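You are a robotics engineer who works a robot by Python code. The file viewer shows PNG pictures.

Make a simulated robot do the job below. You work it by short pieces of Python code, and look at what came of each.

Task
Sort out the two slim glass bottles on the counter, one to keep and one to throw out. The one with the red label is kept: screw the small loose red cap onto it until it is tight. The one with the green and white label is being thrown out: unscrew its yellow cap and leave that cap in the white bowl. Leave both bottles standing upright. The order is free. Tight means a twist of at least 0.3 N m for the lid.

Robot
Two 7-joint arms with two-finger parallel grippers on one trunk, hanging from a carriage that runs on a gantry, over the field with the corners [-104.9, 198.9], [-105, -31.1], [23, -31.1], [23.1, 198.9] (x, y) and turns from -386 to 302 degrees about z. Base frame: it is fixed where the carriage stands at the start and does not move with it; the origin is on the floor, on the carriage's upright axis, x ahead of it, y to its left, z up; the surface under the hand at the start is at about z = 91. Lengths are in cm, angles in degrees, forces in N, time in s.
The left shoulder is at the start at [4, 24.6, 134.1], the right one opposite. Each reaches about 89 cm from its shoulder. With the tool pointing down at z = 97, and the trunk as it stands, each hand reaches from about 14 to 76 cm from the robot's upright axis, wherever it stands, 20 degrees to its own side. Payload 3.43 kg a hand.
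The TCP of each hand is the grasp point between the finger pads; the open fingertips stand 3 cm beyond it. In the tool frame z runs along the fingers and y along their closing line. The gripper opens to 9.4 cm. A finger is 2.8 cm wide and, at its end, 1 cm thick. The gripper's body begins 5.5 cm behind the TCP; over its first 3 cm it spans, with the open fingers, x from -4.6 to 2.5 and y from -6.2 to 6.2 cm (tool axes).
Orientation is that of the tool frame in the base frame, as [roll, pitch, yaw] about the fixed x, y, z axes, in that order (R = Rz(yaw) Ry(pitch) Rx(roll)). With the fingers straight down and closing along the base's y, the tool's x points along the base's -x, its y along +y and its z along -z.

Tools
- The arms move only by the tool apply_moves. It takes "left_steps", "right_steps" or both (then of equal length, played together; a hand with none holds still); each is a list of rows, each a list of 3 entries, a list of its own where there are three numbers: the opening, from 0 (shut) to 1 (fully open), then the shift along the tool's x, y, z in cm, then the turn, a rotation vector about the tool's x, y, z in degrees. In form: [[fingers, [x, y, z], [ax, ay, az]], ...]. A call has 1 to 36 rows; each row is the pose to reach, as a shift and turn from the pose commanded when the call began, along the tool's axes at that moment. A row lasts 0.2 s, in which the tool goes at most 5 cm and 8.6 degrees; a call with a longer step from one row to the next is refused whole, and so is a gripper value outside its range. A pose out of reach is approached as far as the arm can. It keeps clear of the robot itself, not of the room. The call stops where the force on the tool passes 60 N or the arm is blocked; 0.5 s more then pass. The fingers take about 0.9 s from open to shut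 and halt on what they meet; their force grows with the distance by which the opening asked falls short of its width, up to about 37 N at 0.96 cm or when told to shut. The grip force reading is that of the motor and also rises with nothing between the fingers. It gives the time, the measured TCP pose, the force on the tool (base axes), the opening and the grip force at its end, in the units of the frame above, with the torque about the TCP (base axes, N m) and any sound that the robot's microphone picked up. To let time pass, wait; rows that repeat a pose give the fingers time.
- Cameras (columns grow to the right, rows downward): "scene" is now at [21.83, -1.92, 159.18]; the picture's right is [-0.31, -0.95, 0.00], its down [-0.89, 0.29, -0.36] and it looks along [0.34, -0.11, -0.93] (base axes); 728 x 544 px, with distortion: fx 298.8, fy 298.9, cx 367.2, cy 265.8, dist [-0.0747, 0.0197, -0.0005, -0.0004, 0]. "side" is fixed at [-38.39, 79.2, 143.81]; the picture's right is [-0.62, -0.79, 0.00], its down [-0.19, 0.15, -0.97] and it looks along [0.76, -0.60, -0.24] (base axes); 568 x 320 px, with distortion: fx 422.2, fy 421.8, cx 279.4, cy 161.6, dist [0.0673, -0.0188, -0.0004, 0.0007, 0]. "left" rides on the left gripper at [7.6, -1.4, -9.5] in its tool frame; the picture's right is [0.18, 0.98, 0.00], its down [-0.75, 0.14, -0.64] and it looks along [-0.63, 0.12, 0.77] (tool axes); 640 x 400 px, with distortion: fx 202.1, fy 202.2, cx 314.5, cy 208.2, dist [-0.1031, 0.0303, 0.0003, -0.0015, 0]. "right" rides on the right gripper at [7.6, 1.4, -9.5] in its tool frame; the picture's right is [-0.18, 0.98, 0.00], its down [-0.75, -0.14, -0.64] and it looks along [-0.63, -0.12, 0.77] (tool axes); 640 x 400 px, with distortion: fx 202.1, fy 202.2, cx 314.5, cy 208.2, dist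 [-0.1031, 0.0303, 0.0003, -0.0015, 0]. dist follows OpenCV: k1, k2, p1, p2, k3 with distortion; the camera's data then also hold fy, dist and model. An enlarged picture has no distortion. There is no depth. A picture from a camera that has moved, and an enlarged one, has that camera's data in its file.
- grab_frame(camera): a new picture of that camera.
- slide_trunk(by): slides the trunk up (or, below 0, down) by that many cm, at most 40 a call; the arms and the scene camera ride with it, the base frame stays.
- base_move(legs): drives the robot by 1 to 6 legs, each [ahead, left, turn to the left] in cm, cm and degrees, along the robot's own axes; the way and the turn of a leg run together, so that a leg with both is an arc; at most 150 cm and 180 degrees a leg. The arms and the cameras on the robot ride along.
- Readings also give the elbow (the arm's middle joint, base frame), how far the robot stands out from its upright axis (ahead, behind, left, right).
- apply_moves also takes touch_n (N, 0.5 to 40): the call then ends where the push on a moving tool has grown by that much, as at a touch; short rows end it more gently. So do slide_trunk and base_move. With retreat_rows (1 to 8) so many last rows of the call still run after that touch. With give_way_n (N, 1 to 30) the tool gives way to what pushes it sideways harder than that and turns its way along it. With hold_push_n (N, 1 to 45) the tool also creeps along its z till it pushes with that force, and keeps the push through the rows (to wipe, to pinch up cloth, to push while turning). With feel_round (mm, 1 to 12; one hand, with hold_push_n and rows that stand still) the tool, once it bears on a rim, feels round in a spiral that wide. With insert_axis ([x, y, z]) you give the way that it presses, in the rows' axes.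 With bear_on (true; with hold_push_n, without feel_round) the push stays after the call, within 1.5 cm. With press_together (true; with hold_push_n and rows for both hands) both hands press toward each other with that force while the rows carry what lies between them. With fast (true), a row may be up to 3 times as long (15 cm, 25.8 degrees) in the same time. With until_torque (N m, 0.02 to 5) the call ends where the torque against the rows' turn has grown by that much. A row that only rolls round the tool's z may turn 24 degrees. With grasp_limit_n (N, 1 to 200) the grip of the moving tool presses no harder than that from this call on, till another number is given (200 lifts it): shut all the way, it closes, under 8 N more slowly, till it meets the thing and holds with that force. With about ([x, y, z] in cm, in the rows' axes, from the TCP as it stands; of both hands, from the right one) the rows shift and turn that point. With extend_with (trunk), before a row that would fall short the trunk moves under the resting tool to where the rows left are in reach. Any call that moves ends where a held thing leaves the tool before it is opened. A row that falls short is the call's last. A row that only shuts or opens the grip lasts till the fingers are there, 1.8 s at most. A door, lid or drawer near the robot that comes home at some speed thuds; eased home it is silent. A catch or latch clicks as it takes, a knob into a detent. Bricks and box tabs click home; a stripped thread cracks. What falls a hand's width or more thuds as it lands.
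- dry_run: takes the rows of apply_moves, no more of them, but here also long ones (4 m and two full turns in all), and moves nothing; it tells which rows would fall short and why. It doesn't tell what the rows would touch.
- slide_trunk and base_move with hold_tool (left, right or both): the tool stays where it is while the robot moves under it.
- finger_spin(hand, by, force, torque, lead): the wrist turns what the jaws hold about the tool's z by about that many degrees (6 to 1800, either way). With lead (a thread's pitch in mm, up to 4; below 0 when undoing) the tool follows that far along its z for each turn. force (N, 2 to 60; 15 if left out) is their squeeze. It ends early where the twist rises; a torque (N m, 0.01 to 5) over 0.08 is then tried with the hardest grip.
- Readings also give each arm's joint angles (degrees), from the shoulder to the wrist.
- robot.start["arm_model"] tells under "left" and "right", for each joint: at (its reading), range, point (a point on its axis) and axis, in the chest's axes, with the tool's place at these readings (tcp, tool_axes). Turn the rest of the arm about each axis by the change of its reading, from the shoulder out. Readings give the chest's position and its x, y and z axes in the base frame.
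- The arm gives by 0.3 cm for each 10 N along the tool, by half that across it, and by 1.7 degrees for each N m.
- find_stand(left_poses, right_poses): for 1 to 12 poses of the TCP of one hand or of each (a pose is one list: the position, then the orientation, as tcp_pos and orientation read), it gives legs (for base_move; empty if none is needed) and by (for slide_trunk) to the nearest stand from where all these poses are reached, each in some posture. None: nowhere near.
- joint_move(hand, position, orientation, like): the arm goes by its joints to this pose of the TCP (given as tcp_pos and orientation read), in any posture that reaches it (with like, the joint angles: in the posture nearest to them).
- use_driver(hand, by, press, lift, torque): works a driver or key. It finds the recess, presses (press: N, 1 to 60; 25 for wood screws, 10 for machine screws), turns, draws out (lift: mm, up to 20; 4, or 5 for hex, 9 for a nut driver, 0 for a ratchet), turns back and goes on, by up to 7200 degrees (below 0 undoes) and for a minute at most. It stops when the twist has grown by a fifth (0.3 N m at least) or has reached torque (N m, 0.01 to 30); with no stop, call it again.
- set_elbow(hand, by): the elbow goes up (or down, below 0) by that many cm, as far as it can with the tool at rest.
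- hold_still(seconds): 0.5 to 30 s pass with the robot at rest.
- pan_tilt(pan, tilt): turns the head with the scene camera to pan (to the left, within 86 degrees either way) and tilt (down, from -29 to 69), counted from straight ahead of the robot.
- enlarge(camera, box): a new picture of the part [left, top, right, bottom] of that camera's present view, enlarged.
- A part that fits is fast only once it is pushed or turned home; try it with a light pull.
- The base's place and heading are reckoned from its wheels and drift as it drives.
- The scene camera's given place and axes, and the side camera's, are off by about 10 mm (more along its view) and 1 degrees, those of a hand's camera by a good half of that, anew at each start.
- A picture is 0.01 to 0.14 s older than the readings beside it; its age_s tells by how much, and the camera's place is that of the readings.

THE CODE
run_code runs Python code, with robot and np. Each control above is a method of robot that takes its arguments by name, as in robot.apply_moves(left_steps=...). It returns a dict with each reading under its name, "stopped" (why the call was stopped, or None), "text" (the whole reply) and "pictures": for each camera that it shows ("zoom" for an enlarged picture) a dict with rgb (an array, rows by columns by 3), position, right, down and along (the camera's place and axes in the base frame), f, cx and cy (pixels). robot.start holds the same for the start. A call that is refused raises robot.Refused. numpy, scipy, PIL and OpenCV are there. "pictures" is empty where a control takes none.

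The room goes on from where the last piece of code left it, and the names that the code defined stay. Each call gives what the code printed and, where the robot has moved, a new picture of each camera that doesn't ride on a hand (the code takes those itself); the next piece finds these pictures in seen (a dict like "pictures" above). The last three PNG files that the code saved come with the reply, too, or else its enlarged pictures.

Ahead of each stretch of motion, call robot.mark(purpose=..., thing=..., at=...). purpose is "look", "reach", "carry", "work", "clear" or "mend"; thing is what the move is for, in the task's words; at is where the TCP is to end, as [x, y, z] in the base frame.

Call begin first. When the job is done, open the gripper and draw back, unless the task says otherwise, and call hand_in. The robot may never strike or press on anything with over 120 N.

Request:
begin()

```text
The code runs in /workdir/runs/start0.
time_s: 0.0
left_tcp_pos: [58.36, 26.67, 134.43]
left_orientation: [-180.0, 0.0, -180.0]
left_contact_force: [0.4, 0.1, 0.1]
left_ft_torque: [0.01, -0.01, 0.01]
left_finger_gap: 9.38
left_grip_force: 0.0
left_joint angles: [137.2, 13.9, -143.2, 62.5, -83.6, 56.5, 119.2]
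left_elbow: [28.82, 31.02, 156.66]
right_tcp_pos: [59.76, -23.59, 133.89]
right_orientation: [180.0, 0.1, -179.8]
right_contact_force: [-0.3, -0.3, 1.5]
right_ft_torque: [0.0, 0.02, -0.03]
right_finger_gap: 9.38
right_grip_force: 0.1
right_joint angles: [134.7, -10.9, 144.4, 58.0, 83.7, 58.3, -118.1]
right_elbow: [29.79, -19.94, 155.78]
trunk travel left (down, up): [-57.4, 20.7]
robot x, y, heading: [-0.14, 0.29, 0.1]
stands out: [64.9, 9.4, 39.0, 36.0]
chest position: [0.08, -0.06, 134.12]
chest axes: [[1.0, 0.0, 0.0], [0.0, 1.0, 0.0], [0.0, 0.0, 1.0]]
head pan, tilt: [-18.2, 68.8]
at 0 s; pictures: scene, side
```

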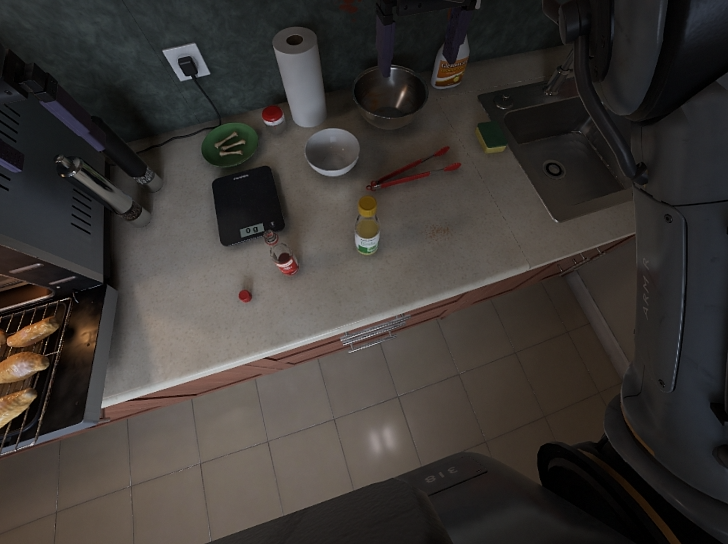

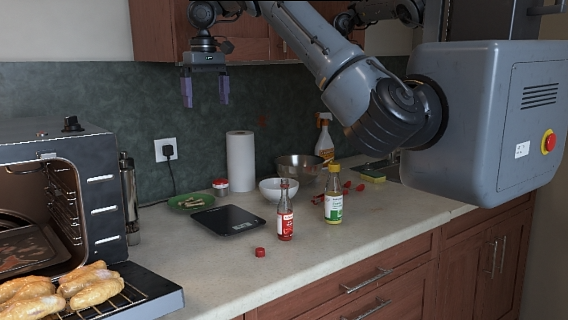

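```python
import json
from PIL import Image
s=robot.start
print({k:(v if k not in('pictures','text') else None) for k,v in s.items()})
for c,p in s['pictures'].items():
    print(c,{k:v for k,v in p.items() if k!='rgb'})
z1=robot.enlarge(camera='scene',box=[220,180,400,315])
z2=robot.enlarge(camera='side',box=[240,150,370,270])
for z in (z1,z2):
    print(z['text'])
    print({k:v for k,v in z['pictures']['zoom'].items() if k!='rgb'},z['pictures']['zoom']['rgb'].shape)
```

```text
{'stopped': None, 'text': None, 'time_s': 0.0, 'left_tcp_pos': [58.36, 26.67, 134.43], 'left_orientation': [-180.0, 0.0, -180.0], 'left_contact_force': [0.4, 0.1, 0.1], 'left_ft_torque': [0.01, -0.01, 0.01], 'left_finger_gap': 9.38, 'left_grip_force': 0.0, 'left_joint angles': [137.2, 13.9, -143.2, 62.5, -83.6, 56.5, 119.2], 'left_elbow': [28.82, 31.02, 156.66], 'right_tcp_pos': [59.76, -23.59, 133.89], 'right_orientation': [180.0, 0.1, -179.8], 'right_contact_force': [-0.3, -0.3, 1.5], 'right_ft_torque': [0.0, 0.02, -0.03], 'right_finger_gap': 9.38, 'right_grip_force': 0.1, 'right_joint angles': [134.7, -10.9, 144.4, 58.0, 83.7, 58.3, -118.1], 'right_elbow': [29.79, -19.94, 155.78], 'trunk travel left (down, up)': [-57.4, 20.7], 'robot x, y, heading': [-0.14, 0.29, 0.1], 'stands out': [64.9, 9.4, 39.0, 36.0], 'chest position': [0.08, -0.06, 134.12], 'chest axes': [[1.0, 0.0, 0.0], [0.0, 1.0, 0.0], [0.0, 0.0, 1.0]], 'head pan, tilt': [-18.2, 68.8], 'pictures': None, 'arm_model': {'left': {'at': [137.19, 13.89, -143.22, 62.53, -83.65, 56.54, 119.24], 'range': [[-66.0, 170.0], [-23.0, 147.0], [-147.0, 147.0], [2.0, 144.0], [-84.0, 84.0], [-115.0, 115.0], [-172.0, 172.0]], 'point': [[4.0, 17.32, 0.0], [4.0, 24.62, 0.0], [10.71, 27.06, 7.24], [28.49, 30.94, 22.76], [55.16, 20.98, 23.64], [58.34, 26.67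, 19.33], [58.34, 26.67, 13.83]], 'axis': [[0.0, -1.0, 0.0], [-0.7336, 0.0, 0.6796], [-0.6597, -0.2401, -0.7121], [0.3085, 0.7775, -0.548], [-0.2693, -0.4812, -0.8343], [-0.8726, 0.4885, -0.0001], [-0.0001, 0.0, 1.0]], 'slides': [False, False, False, False, False, False, False], 'tcp': [58.35, 26.67, 0.33], 'tool_axes': [[-1.0, 0.0, -0.0001], [0.0, 1.0, 0.0], [0.0001, 0.0, -1.0]]}, 'right': {'at': [134.75, -10.89, 144.37, 58.0, 83.66, 58.34, -118.14], 'range': [[-66.0, 170.0], [-23.0, 147.0], [-147.0, 147.0], [2.0, 144.0], [-84.0, 84.0], [-115.0, 115.0], [-172.0, 172.0]], 'point': [[4.0, -17.32, 0.0], [4.0, -24.62, 0.0], [11.09, -22.7, 7.03], [29.66, -20.01, 21.86], [56.5, -29.45, 22.89], [59.64, -23.59, 18.79], [59.64, -23.59, 13.29]], 'axis': [[0.0, -1.0, 0.0], [0.704, 0.0, -0.7102], [0.6974, 0.1889, 0.6913], [0.301, 0.7982, -0.5218], [0.2468, 0.4633, 0.8511], [-0.8822, 0.4708, -0.0004], [0.0003, -0.0003, -1.0]], 'slides': [False, False, False, False, False, False, False], 'tcp': [59.65, -23.59, -0.21], 'tool_axes': [[-1.0, -0.001, -0.0003], [-0.001, 1.0, -0.0003], [0.0003, -0.0003, -1.0]]}}}
scene {'position': array([ 21.83,  -1.92, 159.18]), 'right': array([-0.3118, -0.9501,  0.    ]), 'down': array([-0.8856,  0.2906, -0.3624]), 'along': array([ 0.3443, -0.113 , -0.932 ]), 'f': 298.8, 'cx': 367.2, 'cy': 265.8, 'fy': 298.9, 'dist': array([-0.0747,  0.0197, -0.0005, -0.0004,  0.    ]), 'model': 'radial', 'age_s': 0.044}
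right {'position': array([ 51.94, -22.22, 143.38]), 'right': array([0.1835, 0.9831, 0.0016]), 'down': array([ 0.7543, -0.1417,  0.641 ]), 'along': array([ 0.6303, -0.1164, -0.7676]), 'f': 202.1, 'cx': 314.5, 'cy': 208.2, 'fy': 202.2, 'dist': array([-0.1031,  0.0303,  0.0003, -0.0015,  0.    ]), 'model': 'radial', 'age_s': 0.041}
left {'position': array([ 50.71,  25.37, 143.89]), 'right': array([-1.833e-01,  9.830e-01, -5.000e-04]), 'down': array([0.7532, 0.1407, 0.6427]), 'along': array([ 0.6319,  0.1174, -0.7662]), 'f': 202.1, 'cx': 314.5, 'cy': 208.2, 'fy': 202.2, 'dist': array([-0.1031,  0.0303,  0.0003, -0.0015,  0.    ]), 'model': 'radial', 'age_s': 0.023}
side {'position': array([-38.39,  79.2 , 143.81]), 'right': array([-0.6183, -0.786 ,  0.    ]), 'down': array([-0.1913,  0.1505, -0.9699]), 'along': array([ 0.7623, -0.5997, -0.2434]), 'f': 422.2, 'cx': 279.4, 'cy': 161.6, 'fy': 421.8, 'dist': array([ 0.0673, -0.0188, -0.0004,  0.0007,  0.    ]), 'model': 'radial', 'age_s': 0.048}
3.94 times; it has an f, cx and cy of its own
{'position': array([ 21.83,  -1.92, 159.18]), 'right': array([-0.3118, -0.9501,  0.    ]), 'down': array([-0.8856,  0.2906, -0.3624]), 'along': array([ 0.3443, -0.113 , -0.932 ]), 'f': 1176.2, 'cx': 595.3, 'cy': 345.1, 'age_s': 0.044} (543, 728, 3)
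2.67 times; it has an f, cx and cy of its own
{'position': array([-38.39,  79.2 , 143.81]), 'right': array([-0.6183, -0.786 ,  0.    ]), 'down': array([-0.1913,  0.1505, -0.9699]), 'along': array([ 0.7623, -0.5997, -0.2434]), 'f': 1126.3, 'cx': 216.0, 'cy': 30.8, 'age_s': 0.048} (319, 568, 3)
at 0 s; pictures: 002_zoom.png, 003_zoom.png
```

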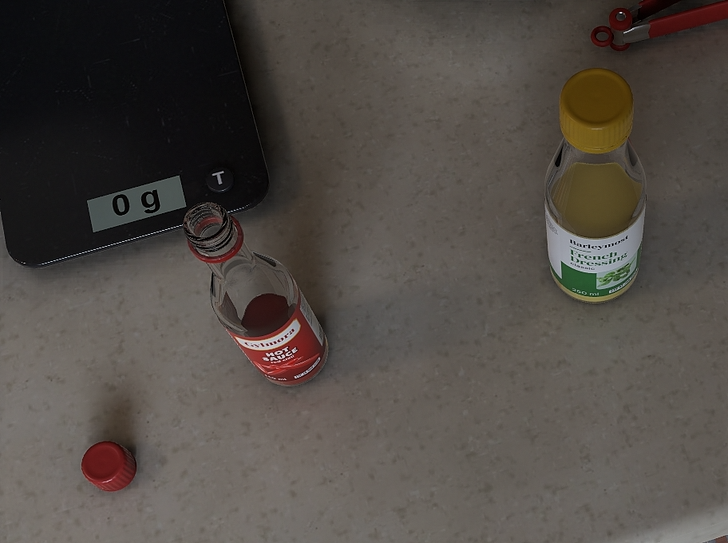

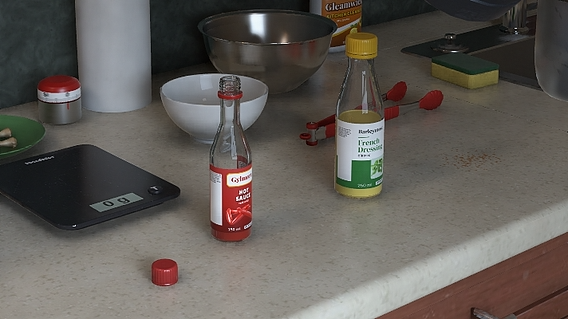

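```python
import cv2
from scipy.spatial.transform import Rotation as Rot
np.set_printoptions(precision=2,suppress=True)
def K(p): return np.array([[p['f'],0,p['cx']],[0,p.get('fy',p['f']),p['cy']],[0,0,1.]])
def ray(p,uv):
    d=p.get('dist')
    if d is not None:
        n=cv2.undistortPointsIter(np.array([[uv]],float),K(p),np.array(d,float),None,None,(3,50,1e-9))[0,0]
    else: n=[(uv[0]-p['cx'])/p['f'],(uv[1]-p['cy'])/p.get('fy',p['f'])]
    v=n[0]*p['right']+n[1]*p['down']+p['along']
    return np.array(p['position'],float),v/np.linalg.norm(v)
def onz(p,uv,z):
    o,v=ray(p,uv); return o+v*(z-o[2])/v[2]
def proj(p,X):
    X=np.atleast_2d(np.array(X,float))-p['position']
    c=np.stack([X@p['right'],X@p['down'],X@p['along']],1)
    d=p.get('dist'); d=np.zeros(5) if d is None else np.array(d,float)
    return cv2.projectPoints(c,np.zeros(3),np.zeros(3),K(p),d)[0][:,0]
def tri(*obs):
    A=np.zeros((3,3));b=np.zeros(3);R=[]
    for p,uv in obs:
        o,v=ray(p,uv);M=np.eye(3)-np.outer(v,v);A+=M;b+=M@o;R.append((o,M))
    X=np.linalg.solve(A,b)
    return X,[round(float(np.linalg.norm(M@(X-o))),2) for o,M in R]
def save(p,name,sc=1):
    im=Image.fromarray(np.asarray(p['rgb']).astype(np.uint8))
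    if sc!=1: im=im.resize((int(im.width*sc),int(im.height*sc)),Image.BICUBIC)
    im.save(name)
Z1=z1['pictures']['zoom'];Z2=z2['pictures']['zoom']
print('red cap top',tri((Z1,(104,461)),(Z2,(164,263))))
print('red neck top',tri((Z1,(207,222)),(Z2,(230,78))))
print('yellow top',tri((Z1,(596,96)),(Z2,(362,36))))
print('bowl',tri((s['pictures']['scene'],(332,149)),(Z2,(214,89))))
save(s['pictures']['left'],'l.png',1.5);save(s['pictures']['right'],'r.png',1.5)
```

```text
red cap top (array([47.61, 18.86, 93.55]), [0.56, 0.56])
red neck top (array([ 51.2 ,   7.21, 109.99]), [0.35, 0.35])
yellow top (array([ 50.88, -11.93, 111.65]), [0.53, 0.53])
bowl (array([ 77.06, -10.85,  99.15]), [0.4, 0.4])
at 0 s; pictures: l.png, r.png
```

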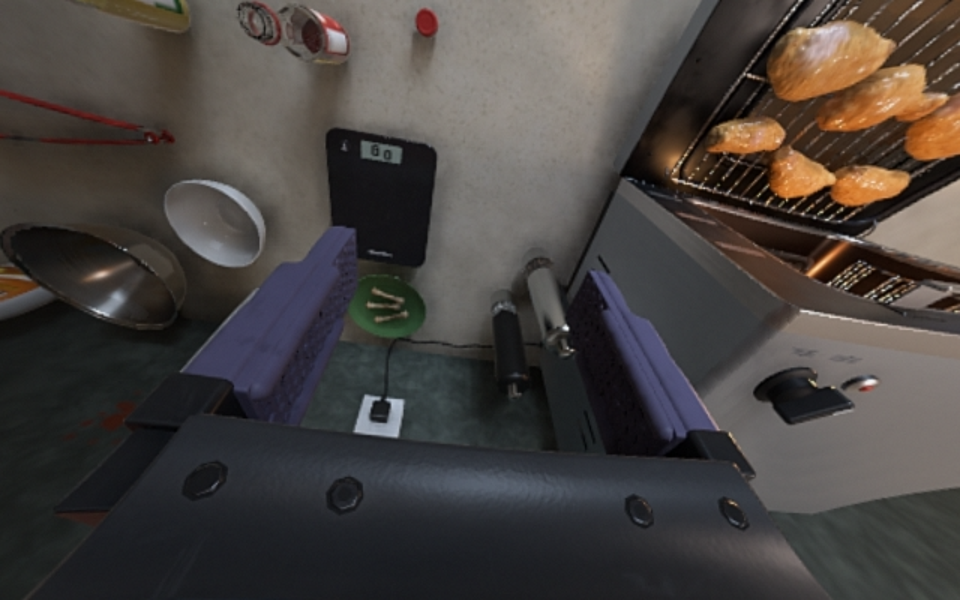

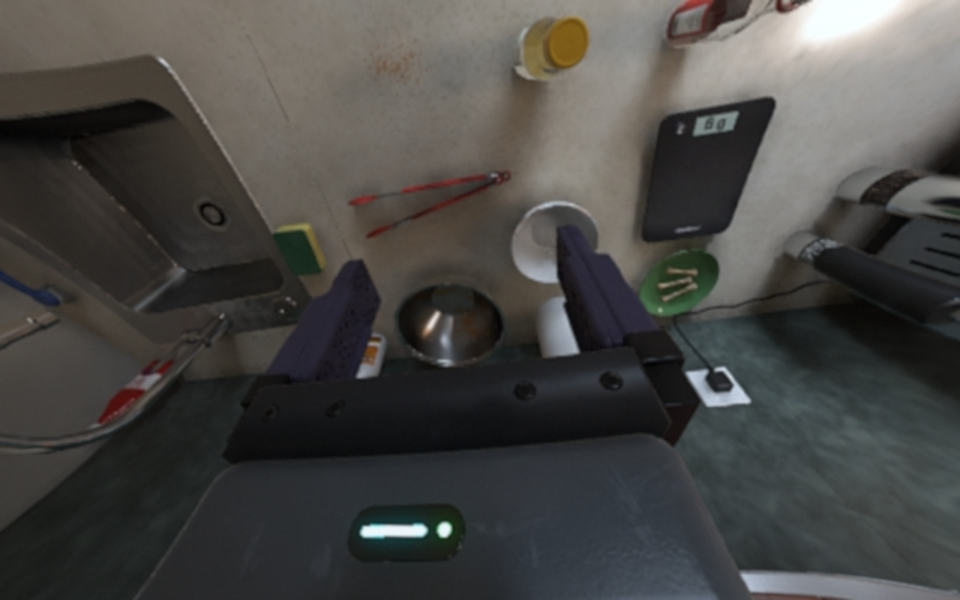

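```python
def zoom(cam,box):
    return robot.enlarge(camera=cam,box=[int(b) for b in box])['pictures']['zoom']
ZL1=zoom('left',[150,0,310,100])
ZR1=zoom('right',[320,0,420,62])
ZL2=zoom('left',[90,105,218,185])
for z in (ZL1,ZR1,ZL2): print({k:v for k,v in z.items() if k!='rgb'},z['rgb'].shape)
```

```text
{'position': array([ 50.71,  25.37, 143.89]), 'right': array([-0.18,  0.98, -0.  ]), 'down': array([0.75, 0.14, 0.64]), 'along': array([ 0.63,  0.12, -0.77]), 'f': 689.1, 'cx': 633.0, 'cy': 776.3, 'age_s': 0.023} (397, 640, 3)
{'position': array([ 51.94, -22.22, 143.38]), 'right': array([0.18, 0.98, 0.  ]), 'down': array([ 0.75, -0.14,  0.64]), 'along': array([ 0.63, -0.12, -0.77]), 'f': 1069.7, 'cx': -4.3, 'cy': 1211.0, 'age_s': 0.041} (397, 640, 3)
{'position': array([ 50.71,  25.37, 143.89]), 'right': array([-0.18,  0.98, -0.  ]), 'down': array([0.75, 0.14, 0.64]), 'along': array([ 0.63,  0.12, -0.77]), 'f': 885.8, 'cx': 1072.1, 'cy': 497.4, 'age_s': 0.023} (397, 640, 3)
at 0 s; pictures: 004_zoom.png, 005_zoom.png, 006_zoom.png
```

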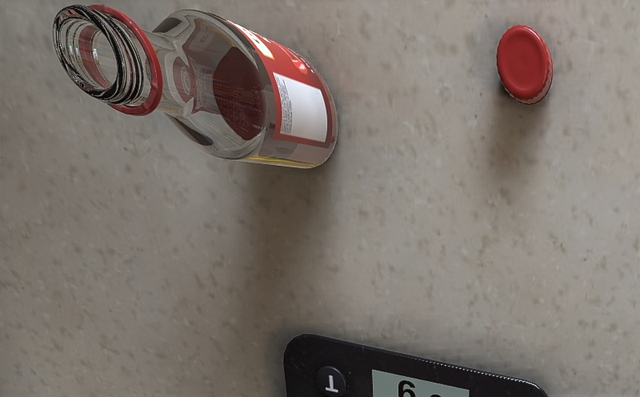

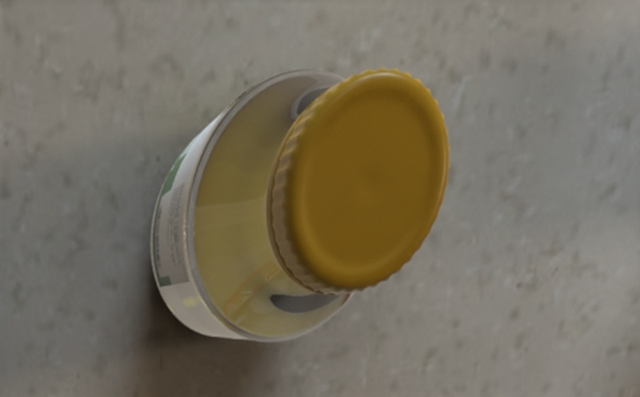

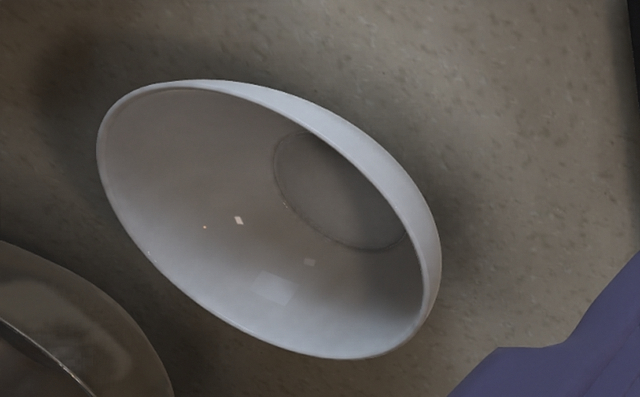

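```python
ZR2=zoom('right',[310,50,530,188])
ZS3=zoom('scene',[290,115,400,197])
ZL3=zoom('left',[90,60,310,198])
print('red cap top',tri((Z1,(104,461)),(Z2,(164,263)),(ZL1,(522,61))))
print('red neck top',tri((Z1,(207,222)),(Z2,(230,78)),(ZL1,(87,52))))
print('yellow top',tri((Z1,(596,96)),(Z2,(362,36)),(ZR1,(370,178))))
print('T',tri((Z1,(220,179)),(Z2,(154,190)),(ZL1,(330,382))))
```

```text
red cap top (array([47.02, 18.92, 93.96]), [0.85, 0.48, 0.51])
red neck top (array([ 50.71,   7.09, 110.43]), [0.53, 0.53, 0.56])
yellow top (array([ 51.38, -12.82, 111.01]), [1.1, 0.31, 0.9])
T (array([63.25,  8.58, 94.1 ]), [0.7, 0.51, 0.57])
at 0 s; pictures: 007_zoom.png, 008_zoom.png, 009_zoom.png
```

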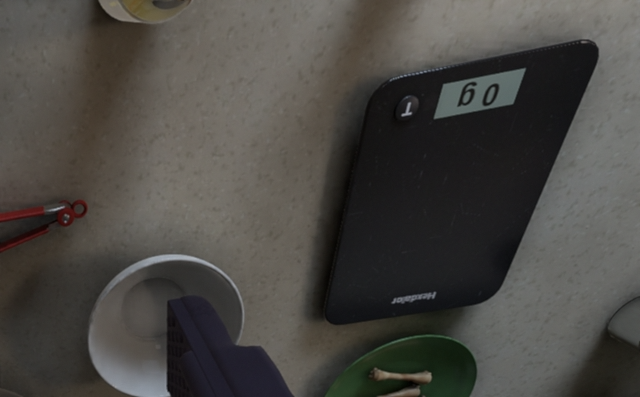

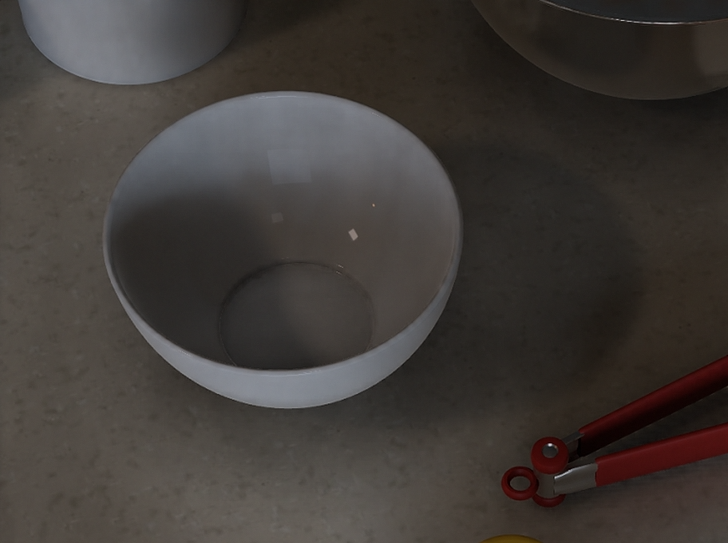

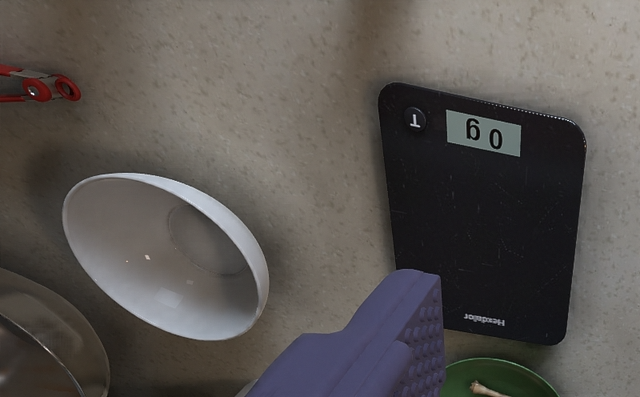

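```python
from scipy.optimize import least_squares
CAM={'scene':0,'side':1,'left':2,'right':3}
def corr(p,e):
    # e: 3 translation (cam axes, cm), 3 rotvec (cam axes, deg)
    B=np.stack([p['right'],p['down'],p['along']],1).astype(float)
    U,_,Vt=np.linalg.svd(B);B=U@Vt
    q=dict(p);q['position']=np.array(p['position'])+B@e[:3]
    B2=B@Rot.from_rotvec(np.radians(e[3:])).as_matrix()
    q['right'],q['down'],q['along']=B2.T
    return q
SP=s['pictures']
pts={
'rcap':[('scene',Z1,(104,461)),('side',Z2,(164,264)),('left',ZL1,(522,61))],
'rneck':[('scene',Z1,(207,222)),('side',Z2,(230,78)),('left',ZL1,(87,52))],
'ytop':[('scene',Z1,(596,96)),('side',Z2,(362,36)),('right',ZR1,(370,180))],
'T':[('scene',Z1,(220,179)),('side',Z2,(154,190)),('left',ZL1,(330,382)),('right',ZR2,(407,107))],
'd1':[('scene',Z1,(186,207)),('left',ZL3,(446,110)),('right',ZR2,(442,84))],
'd2':[('scene',Z1,(93,232)),('left',ZL3,(521,125)),('right',ZR2,(526,68))],
'd3':[('scene',Z1,(87,201)),('left',ZL3,(520,157)),('right',ZR2,(513,104)),('side',Z2,(89,206))],
'd4':[('scene',Z1,(179,176)),('left',ZL3,(448,142)),('right',ZR2,(434,119))],
'ring':[('scene',ZS3,(519,483)),('left',ZL3,(67,88)),('right',ZR2,(79,209)),('side',Z2,(305,136))],
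'rivet':[('scene',ZS3,(550,451)),('left',ZL3,(33,91)),('right',ZR2,(65,217))],
'logo':[('scene',SP['scene'],(241,177)),('left',ZL3,(484,320)),('right',ZR2,(414,298)),('side',Z2,(39,159))],
}
# circles: rim points
circ={'bowl':[('scene',ZS3,[(104,240),(130,159),(200,108),(285,91),(380,113),(440,167),(463,232),(440,297),(380,348),(285,374),(200,360),(130,305)]),
 ('left',ZL2,[(97,150),(125,95),(178,81),(270,103),(350,160),(410,235),(427,295),(400,347),(345,358),(250,333),(150,260)]),
 ('right',ZR2,[(88,335),(110,285),(175,255),(225,275),(244,315)]),
 ('side',Z2,[(160,90),(268,90),(214,73),(214,107)])]}
def ba(pts,circ,c0,verbose=True):
    names=list(pts);X0=np.array([tri(*[(p,uv) for _,p,uv in pts[n]])[0] for n in names])
    cn=list(circ)
    x0=np.r_[np.zeros(24),X0.ravel(),np.ravel([c0[n] for n in cn])]
    def res(x):
        E=x[:24].reshape(4,6);X=x[24:24+3*len(names)].reshape(-1,3);C=x[24+3*len(names):].reshape(-1,4);r=[]
        for i,n in enumerate(names):
            for c,p,uv in pts[n]:
                o,v=ray(corr(p,E[CAM[c]]),uv);d=X[i]-o
                r+=list(np.cross(v,d/np.linalg.norm(d))/0.0012)
        for i,n in enumerate(cn):
            for c,p,uvs in circ[n]:
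                q=corr(p,E[CAM[c]])
                for uv in uvs:
                    P=onz(q,uv,C[i,2]);r.append((np.linalg.norm(P[:2]-C[i,:2])-C[i,3])/0.15)
        for i in range(4):
            k=1 if i<2 else .55
            r+=list(E[i]/(k*np.array([.6,.6,1.,.6,.6,.6])))
        return np.array(r)
    o=least_squares(res,x0);x=o.x
    if verbose:
        print('cost',o.cost);print(x[:24].reshape(4,6))
        for i,n in enumerate(names):print(n,x[24+3*i:27+3*i])
        print(x[24+3*len(names):])
    return x[:24].reshape(4,6)
E=ba(pts,circ,{'bowl':[77,-11,98,7]})
```

```text
cost 29.041631917304525
[[ 0.91  0.51 -1.96 -0.35  0.46  0.34]
 [-0.37 -0.84 -0.21 -0.5   0.24  0.72]
 [-0.2  -0.45  1.54  0.17  0.26 -0.  ]
 [ 0.34  0.27 -0.52  0.1   0.09 -0.2 ]]
rcap [47.08 18.96 93.12]
rneck [ 50.98   6.91 109.47]
ytop [ 51.01 -13.11 110.64]
T [63.42  8.37 93.22]
d1 [62.32 10.89 92.91]
d2 [62.3  16.92 93.07]
d3 [64.72 16.9  93.05]
d4 [64.71 10.94 92.97]
ring [ 66.5  -18.77  92.63]
rivet [ 66.63 -20.18  94.05]
logo [81.05 13.83 93.16]
[ 77.95 -12.24  97.87   7.45]
at 0 s; pictures: none, as the robot has not moved
```

```python
a=zoom('side',[130,0,330,112])
ZSr=zoom('side',[255,172,315,262])
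ZSy=zoom('side',[305,158,361,230])
sc=corr(SP['scene'],E[0])
for uv in [(110,400),(340,330),(528,268),(118,290),(104,410),(295,40),(390,92),(272,113),(62,165)]:
    print(uv,onz(sc,uv,91))
sd=corr(SP['side'],E[1])
print('towel top',tri((sc,(295,40)),(sd,(240,133))))
print('steel bowl',tri((sc,(390,92)),(sd,(300,160))))
print('cabinet lower edge?',ray(sd,(180,64)))
```

```text
(110, 400) [33.39 53.42 91.  ]
(340, 330) [32.47 -0.22 91.  ]
(528, 268) [ 31.92 -50.08  91.  ]
(118, 290) [59.33 50.44 91.  ]
(104, 410) [31.67 54.84 91.  ]
(295, 40) [139.24 -14.59  91.  ]
(390, 92) [101.61 -38.21  91.  ]
(272, 113) [104.78   0.85  91.  ]
(62, 165) [106.67  66.97  91.  ]
towel top (array([100.34, -10.64, 113.78]), [0.08, 0.08])
steel bowl (array([ 90.01, -33.14, 100.92]), [0.05, 0.05])
cabinet lower edge? (array([-38.16,  79.5 , 144.67]), array([ 0.9 , -0.43, -0.03]))
at 0 s; pictures: 010_zoom.png, 011_zoom.png, 012_zoom.png
```

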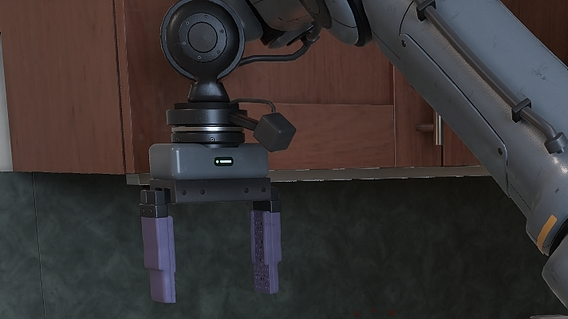

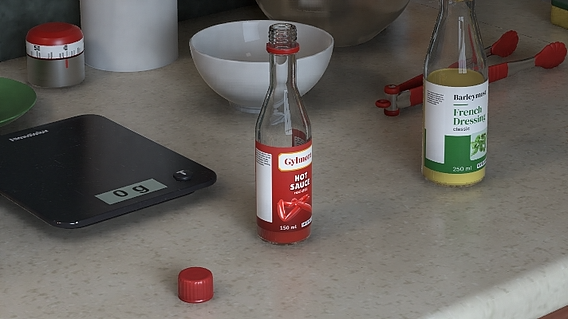

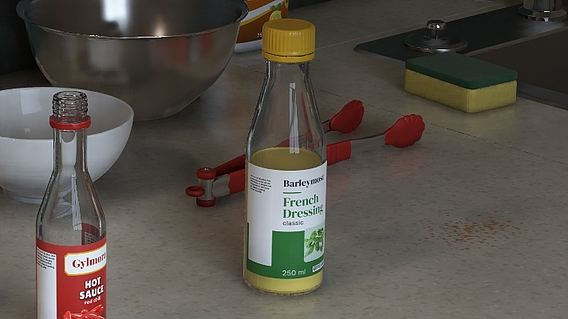

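```python
def onaxis(p,uv,xy):
    # point where ray meets vertical plane through xy facing the camera: (lateral offset, z)
    o,v=ray(p,uv);n=np.r_[np.array(xy)-o[:2],0];n/=np.linalg.norm(n)
    t=(np.r_[xy,0]-o)@n/(v@n);P=o+t*v
    return round(float((P[:2]-xy)@np.array([n[1],-n[0]])),2),round(float(P[2]),2)
q=corr(ZSr,E[1]);RB=np.array([50.98,6.91])
for uv in [(269,27),(297,27),(267,48),(299,48),(270,80),(296,80),(255,130),(311,130),(257,232),(311,232)]: print('red',uv,onaxis(q,uv,RB))
for uv in [(178,275),(213,275),(178,295),(213,295)]: print('cap',uv,onaxis(q,uv,np.array([47.08,18.96])))
q=corr(ZSy,E[1]);YB=np.array([51.01,-13.11])
for uv in [(263,26),(315,26),(263,46),(315,46),(263,54),(315,54),(246,145),(326,145),(244,278),(323,278)]: print('yel',uv,onaxis(q,uv,YB))
AM=s['arm_model']
def fk(h,q,chest=np.array([0.08,-0.06,134.12])):
    m=AM[h];R=np.eye(3);t=np.zeros(3);P=[]
    for i in range(7):
        a=np.array(m['axis'][i]);a/=np.linalg.norm(a);p=np.array(m['point'][i])
        P.append(R@p+t+chest)
        Ri=Rot.from_rotvec(a*np.radians(q[i]-m['at'][i])).as_matrix()
        t=R@(p-Ri@p)+t;R=R@Ri
    return R@np.array(m['tcp'])+t+chest,R@np.array(m['tool_axes']).T,np.array(P)
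print(fk('right',np.zeros(7)));print(fk('left',np.zeros(7)))
def Rrpy(o): return Rot.from_euler('xyz',o,degrees=True).as_matrix()
def rpy(R): return Rot.from_matrix(R).as_euler('xyz',degrees=True)
def Rside(head,tilt,up=True):
    h,t=np.radians([head,tilt]);z=np.array([np.cos(h)*np.cos(t),np.sin(h)*np.cos(t),-np.sin(t)])
    x=np.array([np.cos(h)*np.sin(t),np.sin(h)*np.sin(t),np.cos(t)])*(1 if up else -1)
    return np.stack([x,np.cross(z,x),z],1)
def Rdown(yaw): return Rot.from_euler('z',yaw,degrees=True).as_matrix()@np.diag([-1.,1,-1])
def row(p0,R0,p,R,g): return [float(g),[float(v) for v in R0.T@(np.array(p)-p0)],[float(v) for v in np.degrees(Rot.from_matrix(R0.T@R).as_rotvec())]]
p0=np.array(s['right_tcp_pos']);R0=Rrpy(s['right_orientation'])
r=robot.dry_run(right_steps=[row(p0,R0,[42,-2,100],Rside(40,10),1),row(p0,R0,[51,7,98],Rside(40,10),1)])
print({k:v for k,v in r.items()})
```

```text
red (269, 27) (-1.1, 109.45)
red (297, 27) (1.14, 109.43)
red (267, 48) (-1.28, 107.69)
red (299, 48) (1.29, 107.67)
red (270, 80) (-1.06, 104.98)
red (296, 80) (1.04, 104.96)
red (255, 130) (-2.33, 100.69)
red (311, 130) (2.23, 100.65)
red (257, 232) (-2.28, 91.68)
red (311, 232) (2.21, 91.65)
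cap (178, 275) (-1.22, 93.12)
cap (213, 275) (1.43, 93.02)
cap (178, 295) (-1.27, 91.46)
cap (213, 295) (1.4, 91.35)
yel (263, 26) (-1.87, 110.52)
yel (315, 26) (1.76, 110.61)
yel (263, 46) (-1.84, 109.06)
yel (315, 46) (1.8, 109.15)
yel (263, 54) (-1.83, 108.47)
yel (315, 54) (1.81, 108.56)
yel (246, 145) (-2.92, 101.65)
yel (326, 145) (2.76, 101.84)
yel (244, 278) (-2.91, 91.41)
yel (323, 278) (2.81, 91.66)
(array([  4.08, -24.68,  45.13]), array([[-1.,  0.,  0.],
       [ 0.,  1., -0.],
       [-0., -0., -1.]]), array([[  4.08, -17.38, 134.12],
       [  4.08, -24.68, 134.12],
       [  4.08, -24.68, 123.95],
       [  7.21, -24.68, 100.24],
       [  4.08, -24.69,  71.94],
       [  4.08, -24.68,  64.13],
       [  4.08, -24.68,  58.63]]))
(array([ 4.08, 24.56, 45.11]), array([[-1., -0., -0.],
       [-0.,  1.,  0.],
       [ 0.,  0., -1.]]), array([[  4.08,  17.26, 134.12],
       [  4.08,  24.56, 134.12],
       [  4.08,  24.56, 123.95],
       [  7.19,  24.56, 100.24],
       [  4.07,  24.56,  71.93],
       [  4.07,  24.56,  64.11],
       [  4.07,  24.56,  58.61]]))
{'stopped': None, 'text': 'right hand would fall short: row 1, 2 (row 1: joint 3, 5 at its end (1 is at the shoulder); short by 22.0 cm and 76.0 degrees; another posture of the arm reaches the last pose; with extend_with the robot looks for a place from which the rows are in reach)', 'right hand would fall short': 'row 1, 2 (row 1: joint 3, 5 at its end (1 is at the shoulder); short by 22.0 cm and 76.0 degrees; another posture of the arm reaches the last pose; with extend_with the robot looks for a place from which the rows are in reach)', 'pictures': {}}
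at 0 s; pictures: scene, side
```

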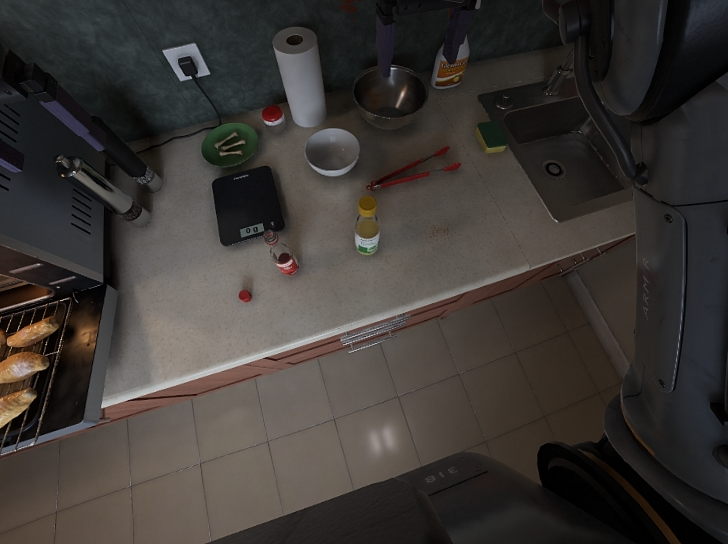

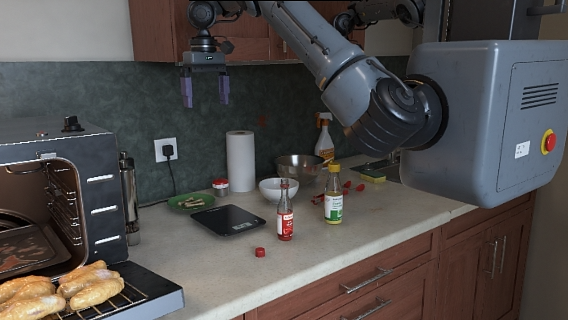

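```python
CH=np.array([0.08,-0.06,134.12])
def ik(h,p,R,q0,chest=None,w=0.002,qref=None):
    chest=CH if chest is None else chest
    rg=np.array(AM[h]['range']);qref=q0 if qref is None else qref
    def f(q):
        a,b,_=fk(h,q,chest)
        return np.r_[a-p,np.degrees(Rot.from_matrix(R.T@b).as_rotvec())*.5,w*(q-qref)]
    o=least_squares(f,np.clip(q0,rg[:,0]+.01,rg[:,1]-.01),bounds=(rg[:,0],rg[:,1]))
    return o.x,float(np.linalg.norm(o.fun[:6]))
for name,b in (('red',RB),('yel',YB)):
  for head,tilt in ((20,10),(40,10),(40,15),(55,15)):
    for q0 in ([20,30,30,80,0,0,0.],[60,50,80,80,0,0,60.]):
        q,e=ik('right',np.r_[b,97.5],Rside(head,tilt),np.array(q0))
        P=fk('right',q)[2]
        print(name,head,tilt,q.round(0),round(e,2),'elbow',P[3].round(0),'j5',P[4].round(0),'j6',P[5].round(0))
print()
ql=np.array(s['left_joint angles'])
for p in ([47,19,94.4],[51,7,111],[51,-13,112]):
  for yaw in (0,-45,-90):
    q,e=ik('left',np.array(p,float),Rdown(yaw),np.array([80,30,-100,70,-40,30,60.]));P=fk('left',q)[2]
    print(p,yaw,q.round(0),round(e,2),'elbow',P[3].round(0),'j5',P[4].round(0))
```

```text
red 20 10 [  14.   10.  -65.   95.   41.  -22. -168.] 0.0 elbow [ 13. -28. 102.] j5 [26. -3. 99.] j6 [ 33.   1. 101.]
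red 20 10 [-15. -23. -20.  97.   0. -11. 153.] 0.0 elbow [ -1. -10. 104.] j5 [ 26.  -2. 101.] j6 [ 33.   1. 101.]
red 40 10 [  19.   22.  -62.   98.   14.  -16. -153.] 0.0 elbow [ 16. -35. 104.] j5 [ 31. -11. 100.] j6 [ 37.  -5. 101.]
red 40 10 [-10. -23.  -5.  97. -33. -23. 159.] 0.0 elbow [  2. -11. 103.] j5 [30. -9. 99.] j6 [ 37.  -5. 101.]
red 40 15 [  22.   23.  -64.  100.   12.  -23. -150.] 0.0 elbow [ 17. -35. 105.] j5 [ 32. -11. 102.] j6 [ 37.  -5. 102.]
red 40 15 [ -9. -23.  -6.  99. -29. -29. 159.] 0.0 elbow [  2. -11. 103.] j5 [ 30.  -9. 101.] j6 [ 37.  -5. 102.]
red 55 15 [  26.   26.  -60.   97.   -7.  -11. -144.] 0.0 elbow [ 19. -37. 106.] j5 [ 37. -15. 103.] j6 [ 40.  -8. 102.]
red 55 15 [  30.   28.  -66.   97.   -4.  -11. -140.] 0.0 elbow [ 21. -38. 108.] j5 [ 37. -15. 103.] j6 [ 40.  -8. 102.]
yel 20 10 [  -1.   34.  -42.  111.   21.  -16. -155.] 0.0 elbow [  6. -42. 105.] j5 [ 26. -23. 100.] j6 [ 33. -20. 101.]
yel 20 10 [-14. -23.  15. 110. -37. -21. 165.] 0.0 elbow [ -1. -12. 103.] j5 [ 26. -21.  99.] j6 [ 33. -20. 101.]
yel 40 10 [   4.   43.  -39.  107.   -1.   -2. -144.] 0.0 elbow [  8. -47. 108.] j5 [ 31. -30. 102.] j6 [ 37. -25. 101.]
yel 40 10 [  2. -23.  37. 100. -75. -28. 172.] 0.34 elbow [  8. -13. 102.] j5 [ 31. -29.  98.] j6 [ 37. -25. 101.]
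yel 40 15 [   6.   44.  -38.  109.   -5.   -8. -142.] 0.0 elbow [  9. -47. 109.] j5 [ 31. -30. 104.] j6 [ 37. -25. 102.]
yel 40 15 [  17.  -23.   16.  110.   84. -115.   40.] 11.42 elbow [ 16. -12. 105.] j5 [ 41. -22. 116.] j6 [ 40. -29. 112.]
yel 55 15 [  13.   47.  -40.  103.  -19.    7. -140.] 0.0 elbow [ 12. -48. 111.] j5 [ 36. -34. 105.] j6 [ 40. -28. 102.]
yel 55 15 [  15.   49.  -42.  103.  -17.    7. -139.] 0.0 elbow [ 12. -49. 111.] j5 [ 36. -34. 105.] j6 [ 40. -28. 102.]

[47, 19, 94.4] 0 [  84.   36. -106.   97.  -72.   -7.  151.] 0.0 elbow [ 33.  42. 130.] j5 [ 48.  19. 121.]
[47, 19, 94.4] -45 [  88.   35. -111.   98.  -68.   -5.  108.] 0.0 elbow [ 33.  42. 132.] j5 [ 48.  19. 121.]
[47, 19, 94.4] -90 [  92.   33. -118.   99.  -64.   -2.   65.] 0.0 elbow [ 34.  41. 134.] j5 [ 47.  19. 121.]
[51, 7, 111] 0 [ 102.   17. -101.   89.  -83.   11.  161.] 0.0 elbow [ 37.  32. 140.] j5 [ 50.   6. 138.]
[51, 7, 111] -45 [ 104.   17. -105.   89.  -80.   14.  117.] 0.0 elbow [ 37.  32. 142.] j5 [ 49.   6. 138.]
[51, 7, 111] -90 [ 108.   16. -110.   90.  -75.   17.   73.] 0.0 elbow [ 36.  31. 143.] j5 [ 49.   6. 137.]
[51, -13, 112] 0 [ 102.  -19. -103.   51.  -84.   20.  159.] 0.0 elbow [ 35.  11. 140.] j5 [ 48. -14. 138.]
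[51, -13, 112] -45 [ 104.  -19. -106.   52.  -82.   23.  115.] 0.0 elbow [ 35.  11. 141.] j5 [ 48. -14. 138.]
[51, -13, 112] -90 [ 108.  -19. -113.   56.  -75.   30.   75.] 0.0 elbow [ 34.  11. 142.] j5 [ 47. -14. 138.]
at 0 s; pictures: none, as the robot has not moved
```

```python
def ikm(h,p,R,q0,chest):
    rg=np.array(AM[h]['range']);mid=rg.mean(1);half=(rg[:,1]-rg[:,0])/2
    def f(q):
        a,b,_=fk(h,q,chest)
        return np.r_[a-p,np.degrees(Rot.from_matrix(R.T@b).as_rotvec())*.5,0.3*((q-mid)/half)**4]
    o=least_squares(f,np.clip(q0,rg[:,0]+.01,rg[:,1]-.01),bounds=(rg[:,0],rg[:,1]),max_nfev=60)
    return o.x,float(np.linalg.norm(o.fun[:6]))
def Rtilt(yaw,tilt,head):
    ax=np.array([np.sin(np.radians(head)),-np.cos(np.radians(head)),0])
    return Rot.from_rotvec(ax*np.radians(tilt)).as_matrix()@Rdown(yaw)
for st in ((10,-12),(14,-12),(14,-16)):
    ch=CH+np.r_[st,0];print('stand',st)
    for p,R in (([47,19,94.4],Rdown(-20)),([51,7,114],Rdown(-20)),([51,-13,116],Rdown(-20)),([78,-12,96],Rtilt(-20,10,-20)),([78,-12,96],Rtilt(-20,20,-20))):
        q,e=ikm('left',np.array(p,float),R,np.array([90,20,-110,70,-50,30,120.]),ch);P=fk('left',q,ch)[2]
        print(' L',p,q.round(0),round(e,2),'elbow',P[3].round(0))
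    for b,head in ((RB,40),(YB,40),(YB,55)):
        R=Rside(head,12)
        for back in (0,11):
            q,e=ikm('right',np.r_[b,97.5]-back*R[:,2],R,np.array([15,30,-50,100,10,-10,-145.]),ch);P=fk('right',q,ch)[2]
            print(' R',b,head,back,q.round(0),round(e,2),'elbow',P[3].round(0),'j5',P[4].round(0))
r=robot.find_stand(left_poses=[[47,19,94.4,*rpy(Rdown(-20))],[51,7,114,*rpy(Rdown(-20))],[51,-13,116,*rpy(Rdown(-20))],[78,-12,96,*rpy(Rtilt(-20,10,-20))]],right_poses=[[*RB,97.5,*rpy(Rside(40,12))],[*YB,97.5,*rpy(Rside(40,12))]])
print(r['text'])
```

```text
stand (10, -12)
 L [47, 19, 94.4] [  87.   62. -113.  118.  -68.  -13.  125.] 0.0 elbow [ 33.  41. 132.]
 L [51, 7, 114] [ 126.   38. -121.  123.  -69.   19.  150.] 0.0 elbow [ 38.  32. 149.]
 L [51, -13, 116] [ 121.    8. -109.  106.  -67.   25.  168.] 0.01 elbow [ 44.  14. 151.]
 L [78, -12, 96] [  84.  -19. -147.   21.  -46.   40.  135.] 0.11 elbow [ 45.   0. 128.]
 L [78, -12, 96] [ 75.  -3. -85.  35. -61. -18. 100.] 0.01 elbow [ 47.   8. 126.]
 R [50.98  6.91] 40 0 [  45.    7. -110.   94.   51.  -38. -141.] 0.0 elbow [ 37. -38. 109.] j5 [ 34. -12.  99.]
 R [50.98  6.91] 40 11 [  32.   19. -108.  114.   62.  -33. -166.] 0.01 elbow [ 31. -45. 105.] j5 [ 24. -17. 101.]
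 R [ 51.01 -13.11] 40 0 [  36.   42. -100.  116.   43.  -22. -145.] 0.0 elbow [ 30. -57. 112.] j5 [ 32. -31. 101.]
 R [ 51.01 -13.11] 40 11 [  22.   58.  -96.  131.   46.  -13. -156.] 0.01 elbow [ 21. -64. 115.] j5 [ 23. -38. 104.]
 R [ 51.01 -13.11] 55 0 [  40.   48.  -96.  115.   23.   -8. -137.] 0.0 elbow [ 30. -60. 115.] j5 [ 37. -35. 102.]
 R [ 51.01 -13.11] 55 11 [  28.   67.  -89.  128.   23.   -0. -142.] 0.0 elbow [ 22. -67. 120.] j5 [ 30. -43. 105.]
stand (14, -12)
 L [47, 19, 94.4] [  85.   66. -112.  125.  -69.  -17.  127.] 0.0 elbow [ 34.  42. 132.]
 L [51, 7, 114] [ 127.   41. -120.  131.  -69.   17.  156.] 0.01 elbow [ 41.  33. 149.]
 L [51, -13, 116] [113.  10. -98. 112. -78.  19. 172.] 0.03 elbow [ 49.  16. 147.]
 L [78, -12, 96] [  83.   -7. -106.   36.  -66.    3.  116.] 0.01 elbow [ 51.   6. 129.]
 L [78, -12, 96] [ 77.   5. -91.  55. -62. -19. 114.] 0.0 elbow [ 51.  13. 126.]
 R [50.98  6.91] 40 0 [  40.    7. -111.   97.   57.  -38. -150.] 0.0 elbow [ 39. -38. 107.] j5 [ 33. -11.  99.]
 R [50.98  6.91] 40 11 [  30.   16. -113.  116.   71.  -32. -172.] 0.02 elbow [ 34. -43. 105.] j5 [ 23. -17. 101.]
 R [ 51.01 -13.11] 40 0 [  32.   43. -102.  120.   48.  -21. -152.] 0.0 elbow [ 32. -58. 111.] j5 [ 32. -31. 101.]
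 R [ 51.01 -13.11] 40 11 [  15.   58.  -97.  134.   49.  -10. -163.] 0.01 elbow [ 23. -64. 114.] j5 [ 23. -37. 104.]
 R [ 51.01 -13.11] 55 0 [  36.   50.  -98.  119.   27.  -10. -142.] 0.0 elbow [ 32. -60. 114.] j5 [ 37. -35. 102.]
 R [ 51.01 -13.11] 55 11 [  22.   69.  -90.  131.   26.    0. -147.] 0.0 elbow [ 24. -67. 120.] j5 [ 30. -43. 105.]
stand (14, -16)
 L [47, 19, 94.4] [  83.   73. -109.  123.  -69.  -16.  118.] 0.0 elbow [ 31.  40. 131.]
 L [51, 7, 114] [ 129.   48. -123.  132.  -71.   17.  150.] 0.01 elbow [ 38.  32. 148.]
 L [51, -13, 116] [ 119.   16. -105.  118.  -71.   22.  172.] 0.01 elbow [ 48.  15. 150.]
 L [78, -12, 96] [  84.    1. -105.   46.  -65.    2.  117.] 0.0 elbow [ 52.   6. 130.]
 L [78, -12, 96] [ 78.  12. -93.  61. -61. -17. 115.] 0.0 elbow [ 51.  12. 127.]
 R [50.98  6.91] 40 0 [  41.    0. -112.   90.   56.  -40. -147.] 0.0 elbow [ 39. -38. 108.] j5 [ 33. -11.  99.]
 R [50.98  6.91] 40 11 [  28.   10. -111.  110.   70.  -34. -172.] 0.02 elbow [ 33. -44. 104.] j5 [ 23. -17. 101.]
 R [ 51.01 -13.11] 40 0 [  34.   36. -104.  117.   51.  -25. -153.] 0.0 elbow [ 34. -58. 109.] j5 [ 32. -31. 100.]
 R [ 51.01 -13.11] 40 11 [  17.   50. -100.  132.   53.  -14. -167.] 0.01 elbow [ 25. -65. 111.] j5 [ 23. -37. 103.]
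 R [ 51.01 -13.11] 55 0 [  39.   43. -101.  117.   30.  -14. -142.] 0.0 elbow [ 34. -61. 113.] j5 [ 37. -35. 102.]
 R [ 51.01 -13.11] 55 11 [  26.   62.  -95.  131.   28.   -6. -150.] 0.0 elbow [ 26. -69. 117.] j5 [ 30. -44. 105.]
legs: [[15.0, -22.5, 0.0]]
by: -10.0
at 0 s; pictures: scene, side
```

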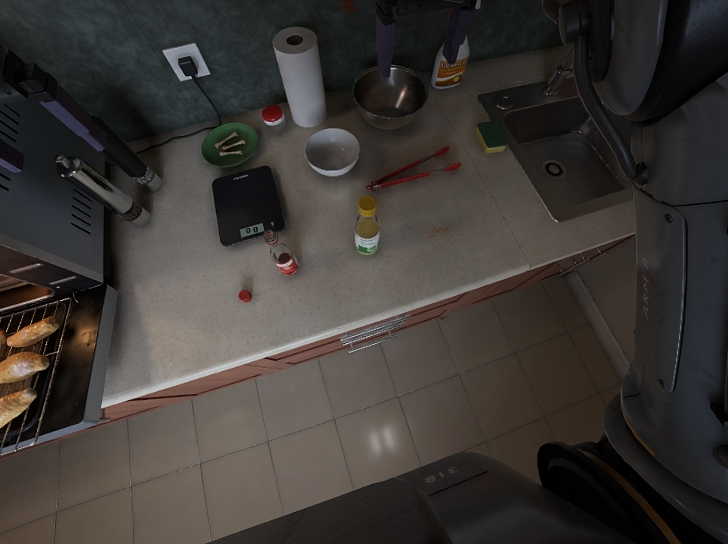

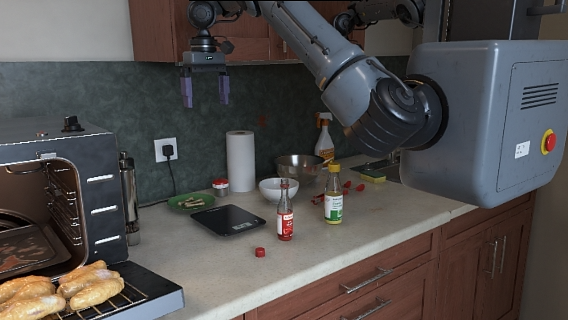

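```python
qr0=np.array(s['right_joint angles'])
RH=Rside(40,12);pre=np.r_[RB,97.5]-11*RH[:,2]
qr1,e=ik('right',pre,RH,np.array([10,30,-65,110,20,-15,-155.]));print(qr1,e,pre)
def jpath(h,q0,q1,n,bump=None):
    out=[]
    for t in np.linspace(0,1,n+1)[1:]:
        q=q0+(q1-q0)*t+(0 if bump is None else bump*np.sin(np.pi*t))
        out.append(fk(h,q))
    return out
JP=jpath('right',qr0,qr1,12)
for p,R,P in JP: print(p,'z',R[:,2],'x',R[:,0],'el',P[3])
JP=jpath('right',qr0,qr1,30)
print(robot.dry_run(right_steps=[row(p0,R0,p,R,1) for p,R,_ in JP])['text'])
print(np.degrees(Rot.from_matrix(RH@R0.T).as_rotvec()))
```

```text
[  10.21   37.25  -62.86  118.61   18.85  -20.79 -155.05] 0.0001656464864518328 [42.74 -0.01 99.79]
[ 58.34 -38.1  125.42] z [-0.09 -0.08 -0.99] x [-0.95  0.32  0.06] el [ 33.17 -23.09 151.7 ]
[ 52.51 -52.6  120.24] z [-0.2  -0.23 -0.95] x [-0.82  0.57  0.04] el [ 35.57 -25.92 146.95]
[ 43.91 -65.46 120.3 ] z [-0.33 -0.42 -0.84] x [-0.69  0.72 -0.09] el [ 36.98 -28.48 141.92]
[ 35.37 -74.82 126.35] z [-0.46 -0.63 -0.63] x [-0.63  0.73 -0.27] el [ 37.45 -30.73 136.78]
[ 30.19 -79.05 137.23] z [-0.54 -0.79 -0.29] x [-0.68  0.61 -0.41] el [ 37.05 -32.69 131.64]
[ 30.83 -77.16 149.71] z [-0.5  -0.86  0.13] x [-0.8   0.4  -0.44] el [ 35.8  -34.39 126.57]
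[ 37.73 -69.14 159.29] z [-0.29 -0.79  0.53] x [-0.94  0.15 -0.29] el [ 33.7  -35.88 121.67]
[ 48.64 -56.1  161.67] z [ 0.05 -0.6   0.8 ] x [-1.   -0.06  0.02] el [ 30.7  -37.25 117.06]
[ 59.08 -40.09 154.52] z [ 0.45 -0.3   0.84] x [-0.89 -0.19  0.41] el [ 26.8  -38.57 112.94]
[ 63.76 -23.76 138.71] z [0.78 0.05 0.63] x [-0.61 -0.19  0.77] el [ 22.02 -39.93 109.56]
[ 58.65  -9.71 118.39] z [0.89 0.38 0.23] x [-0.22 -0.07  0.97] el [ 16.52 -41.38 107.21]
[42.74 -0.01 99.79] z [ 0.75  0.63 -0.21] x [0.16 0.13 0.98] el [ 10.56 -42.97 106.17]
right hand would fall short: row 26 (row 26: the arm would meet the robot's body; short by 8.0 cm and 281.0 degrees; another posture of the arm reaches the last pose; with extend_with the robot looks for a place from which the rows are in reach)
[  91.62   33.53 -113.08]
at 0 s; pictures: scene, side
```

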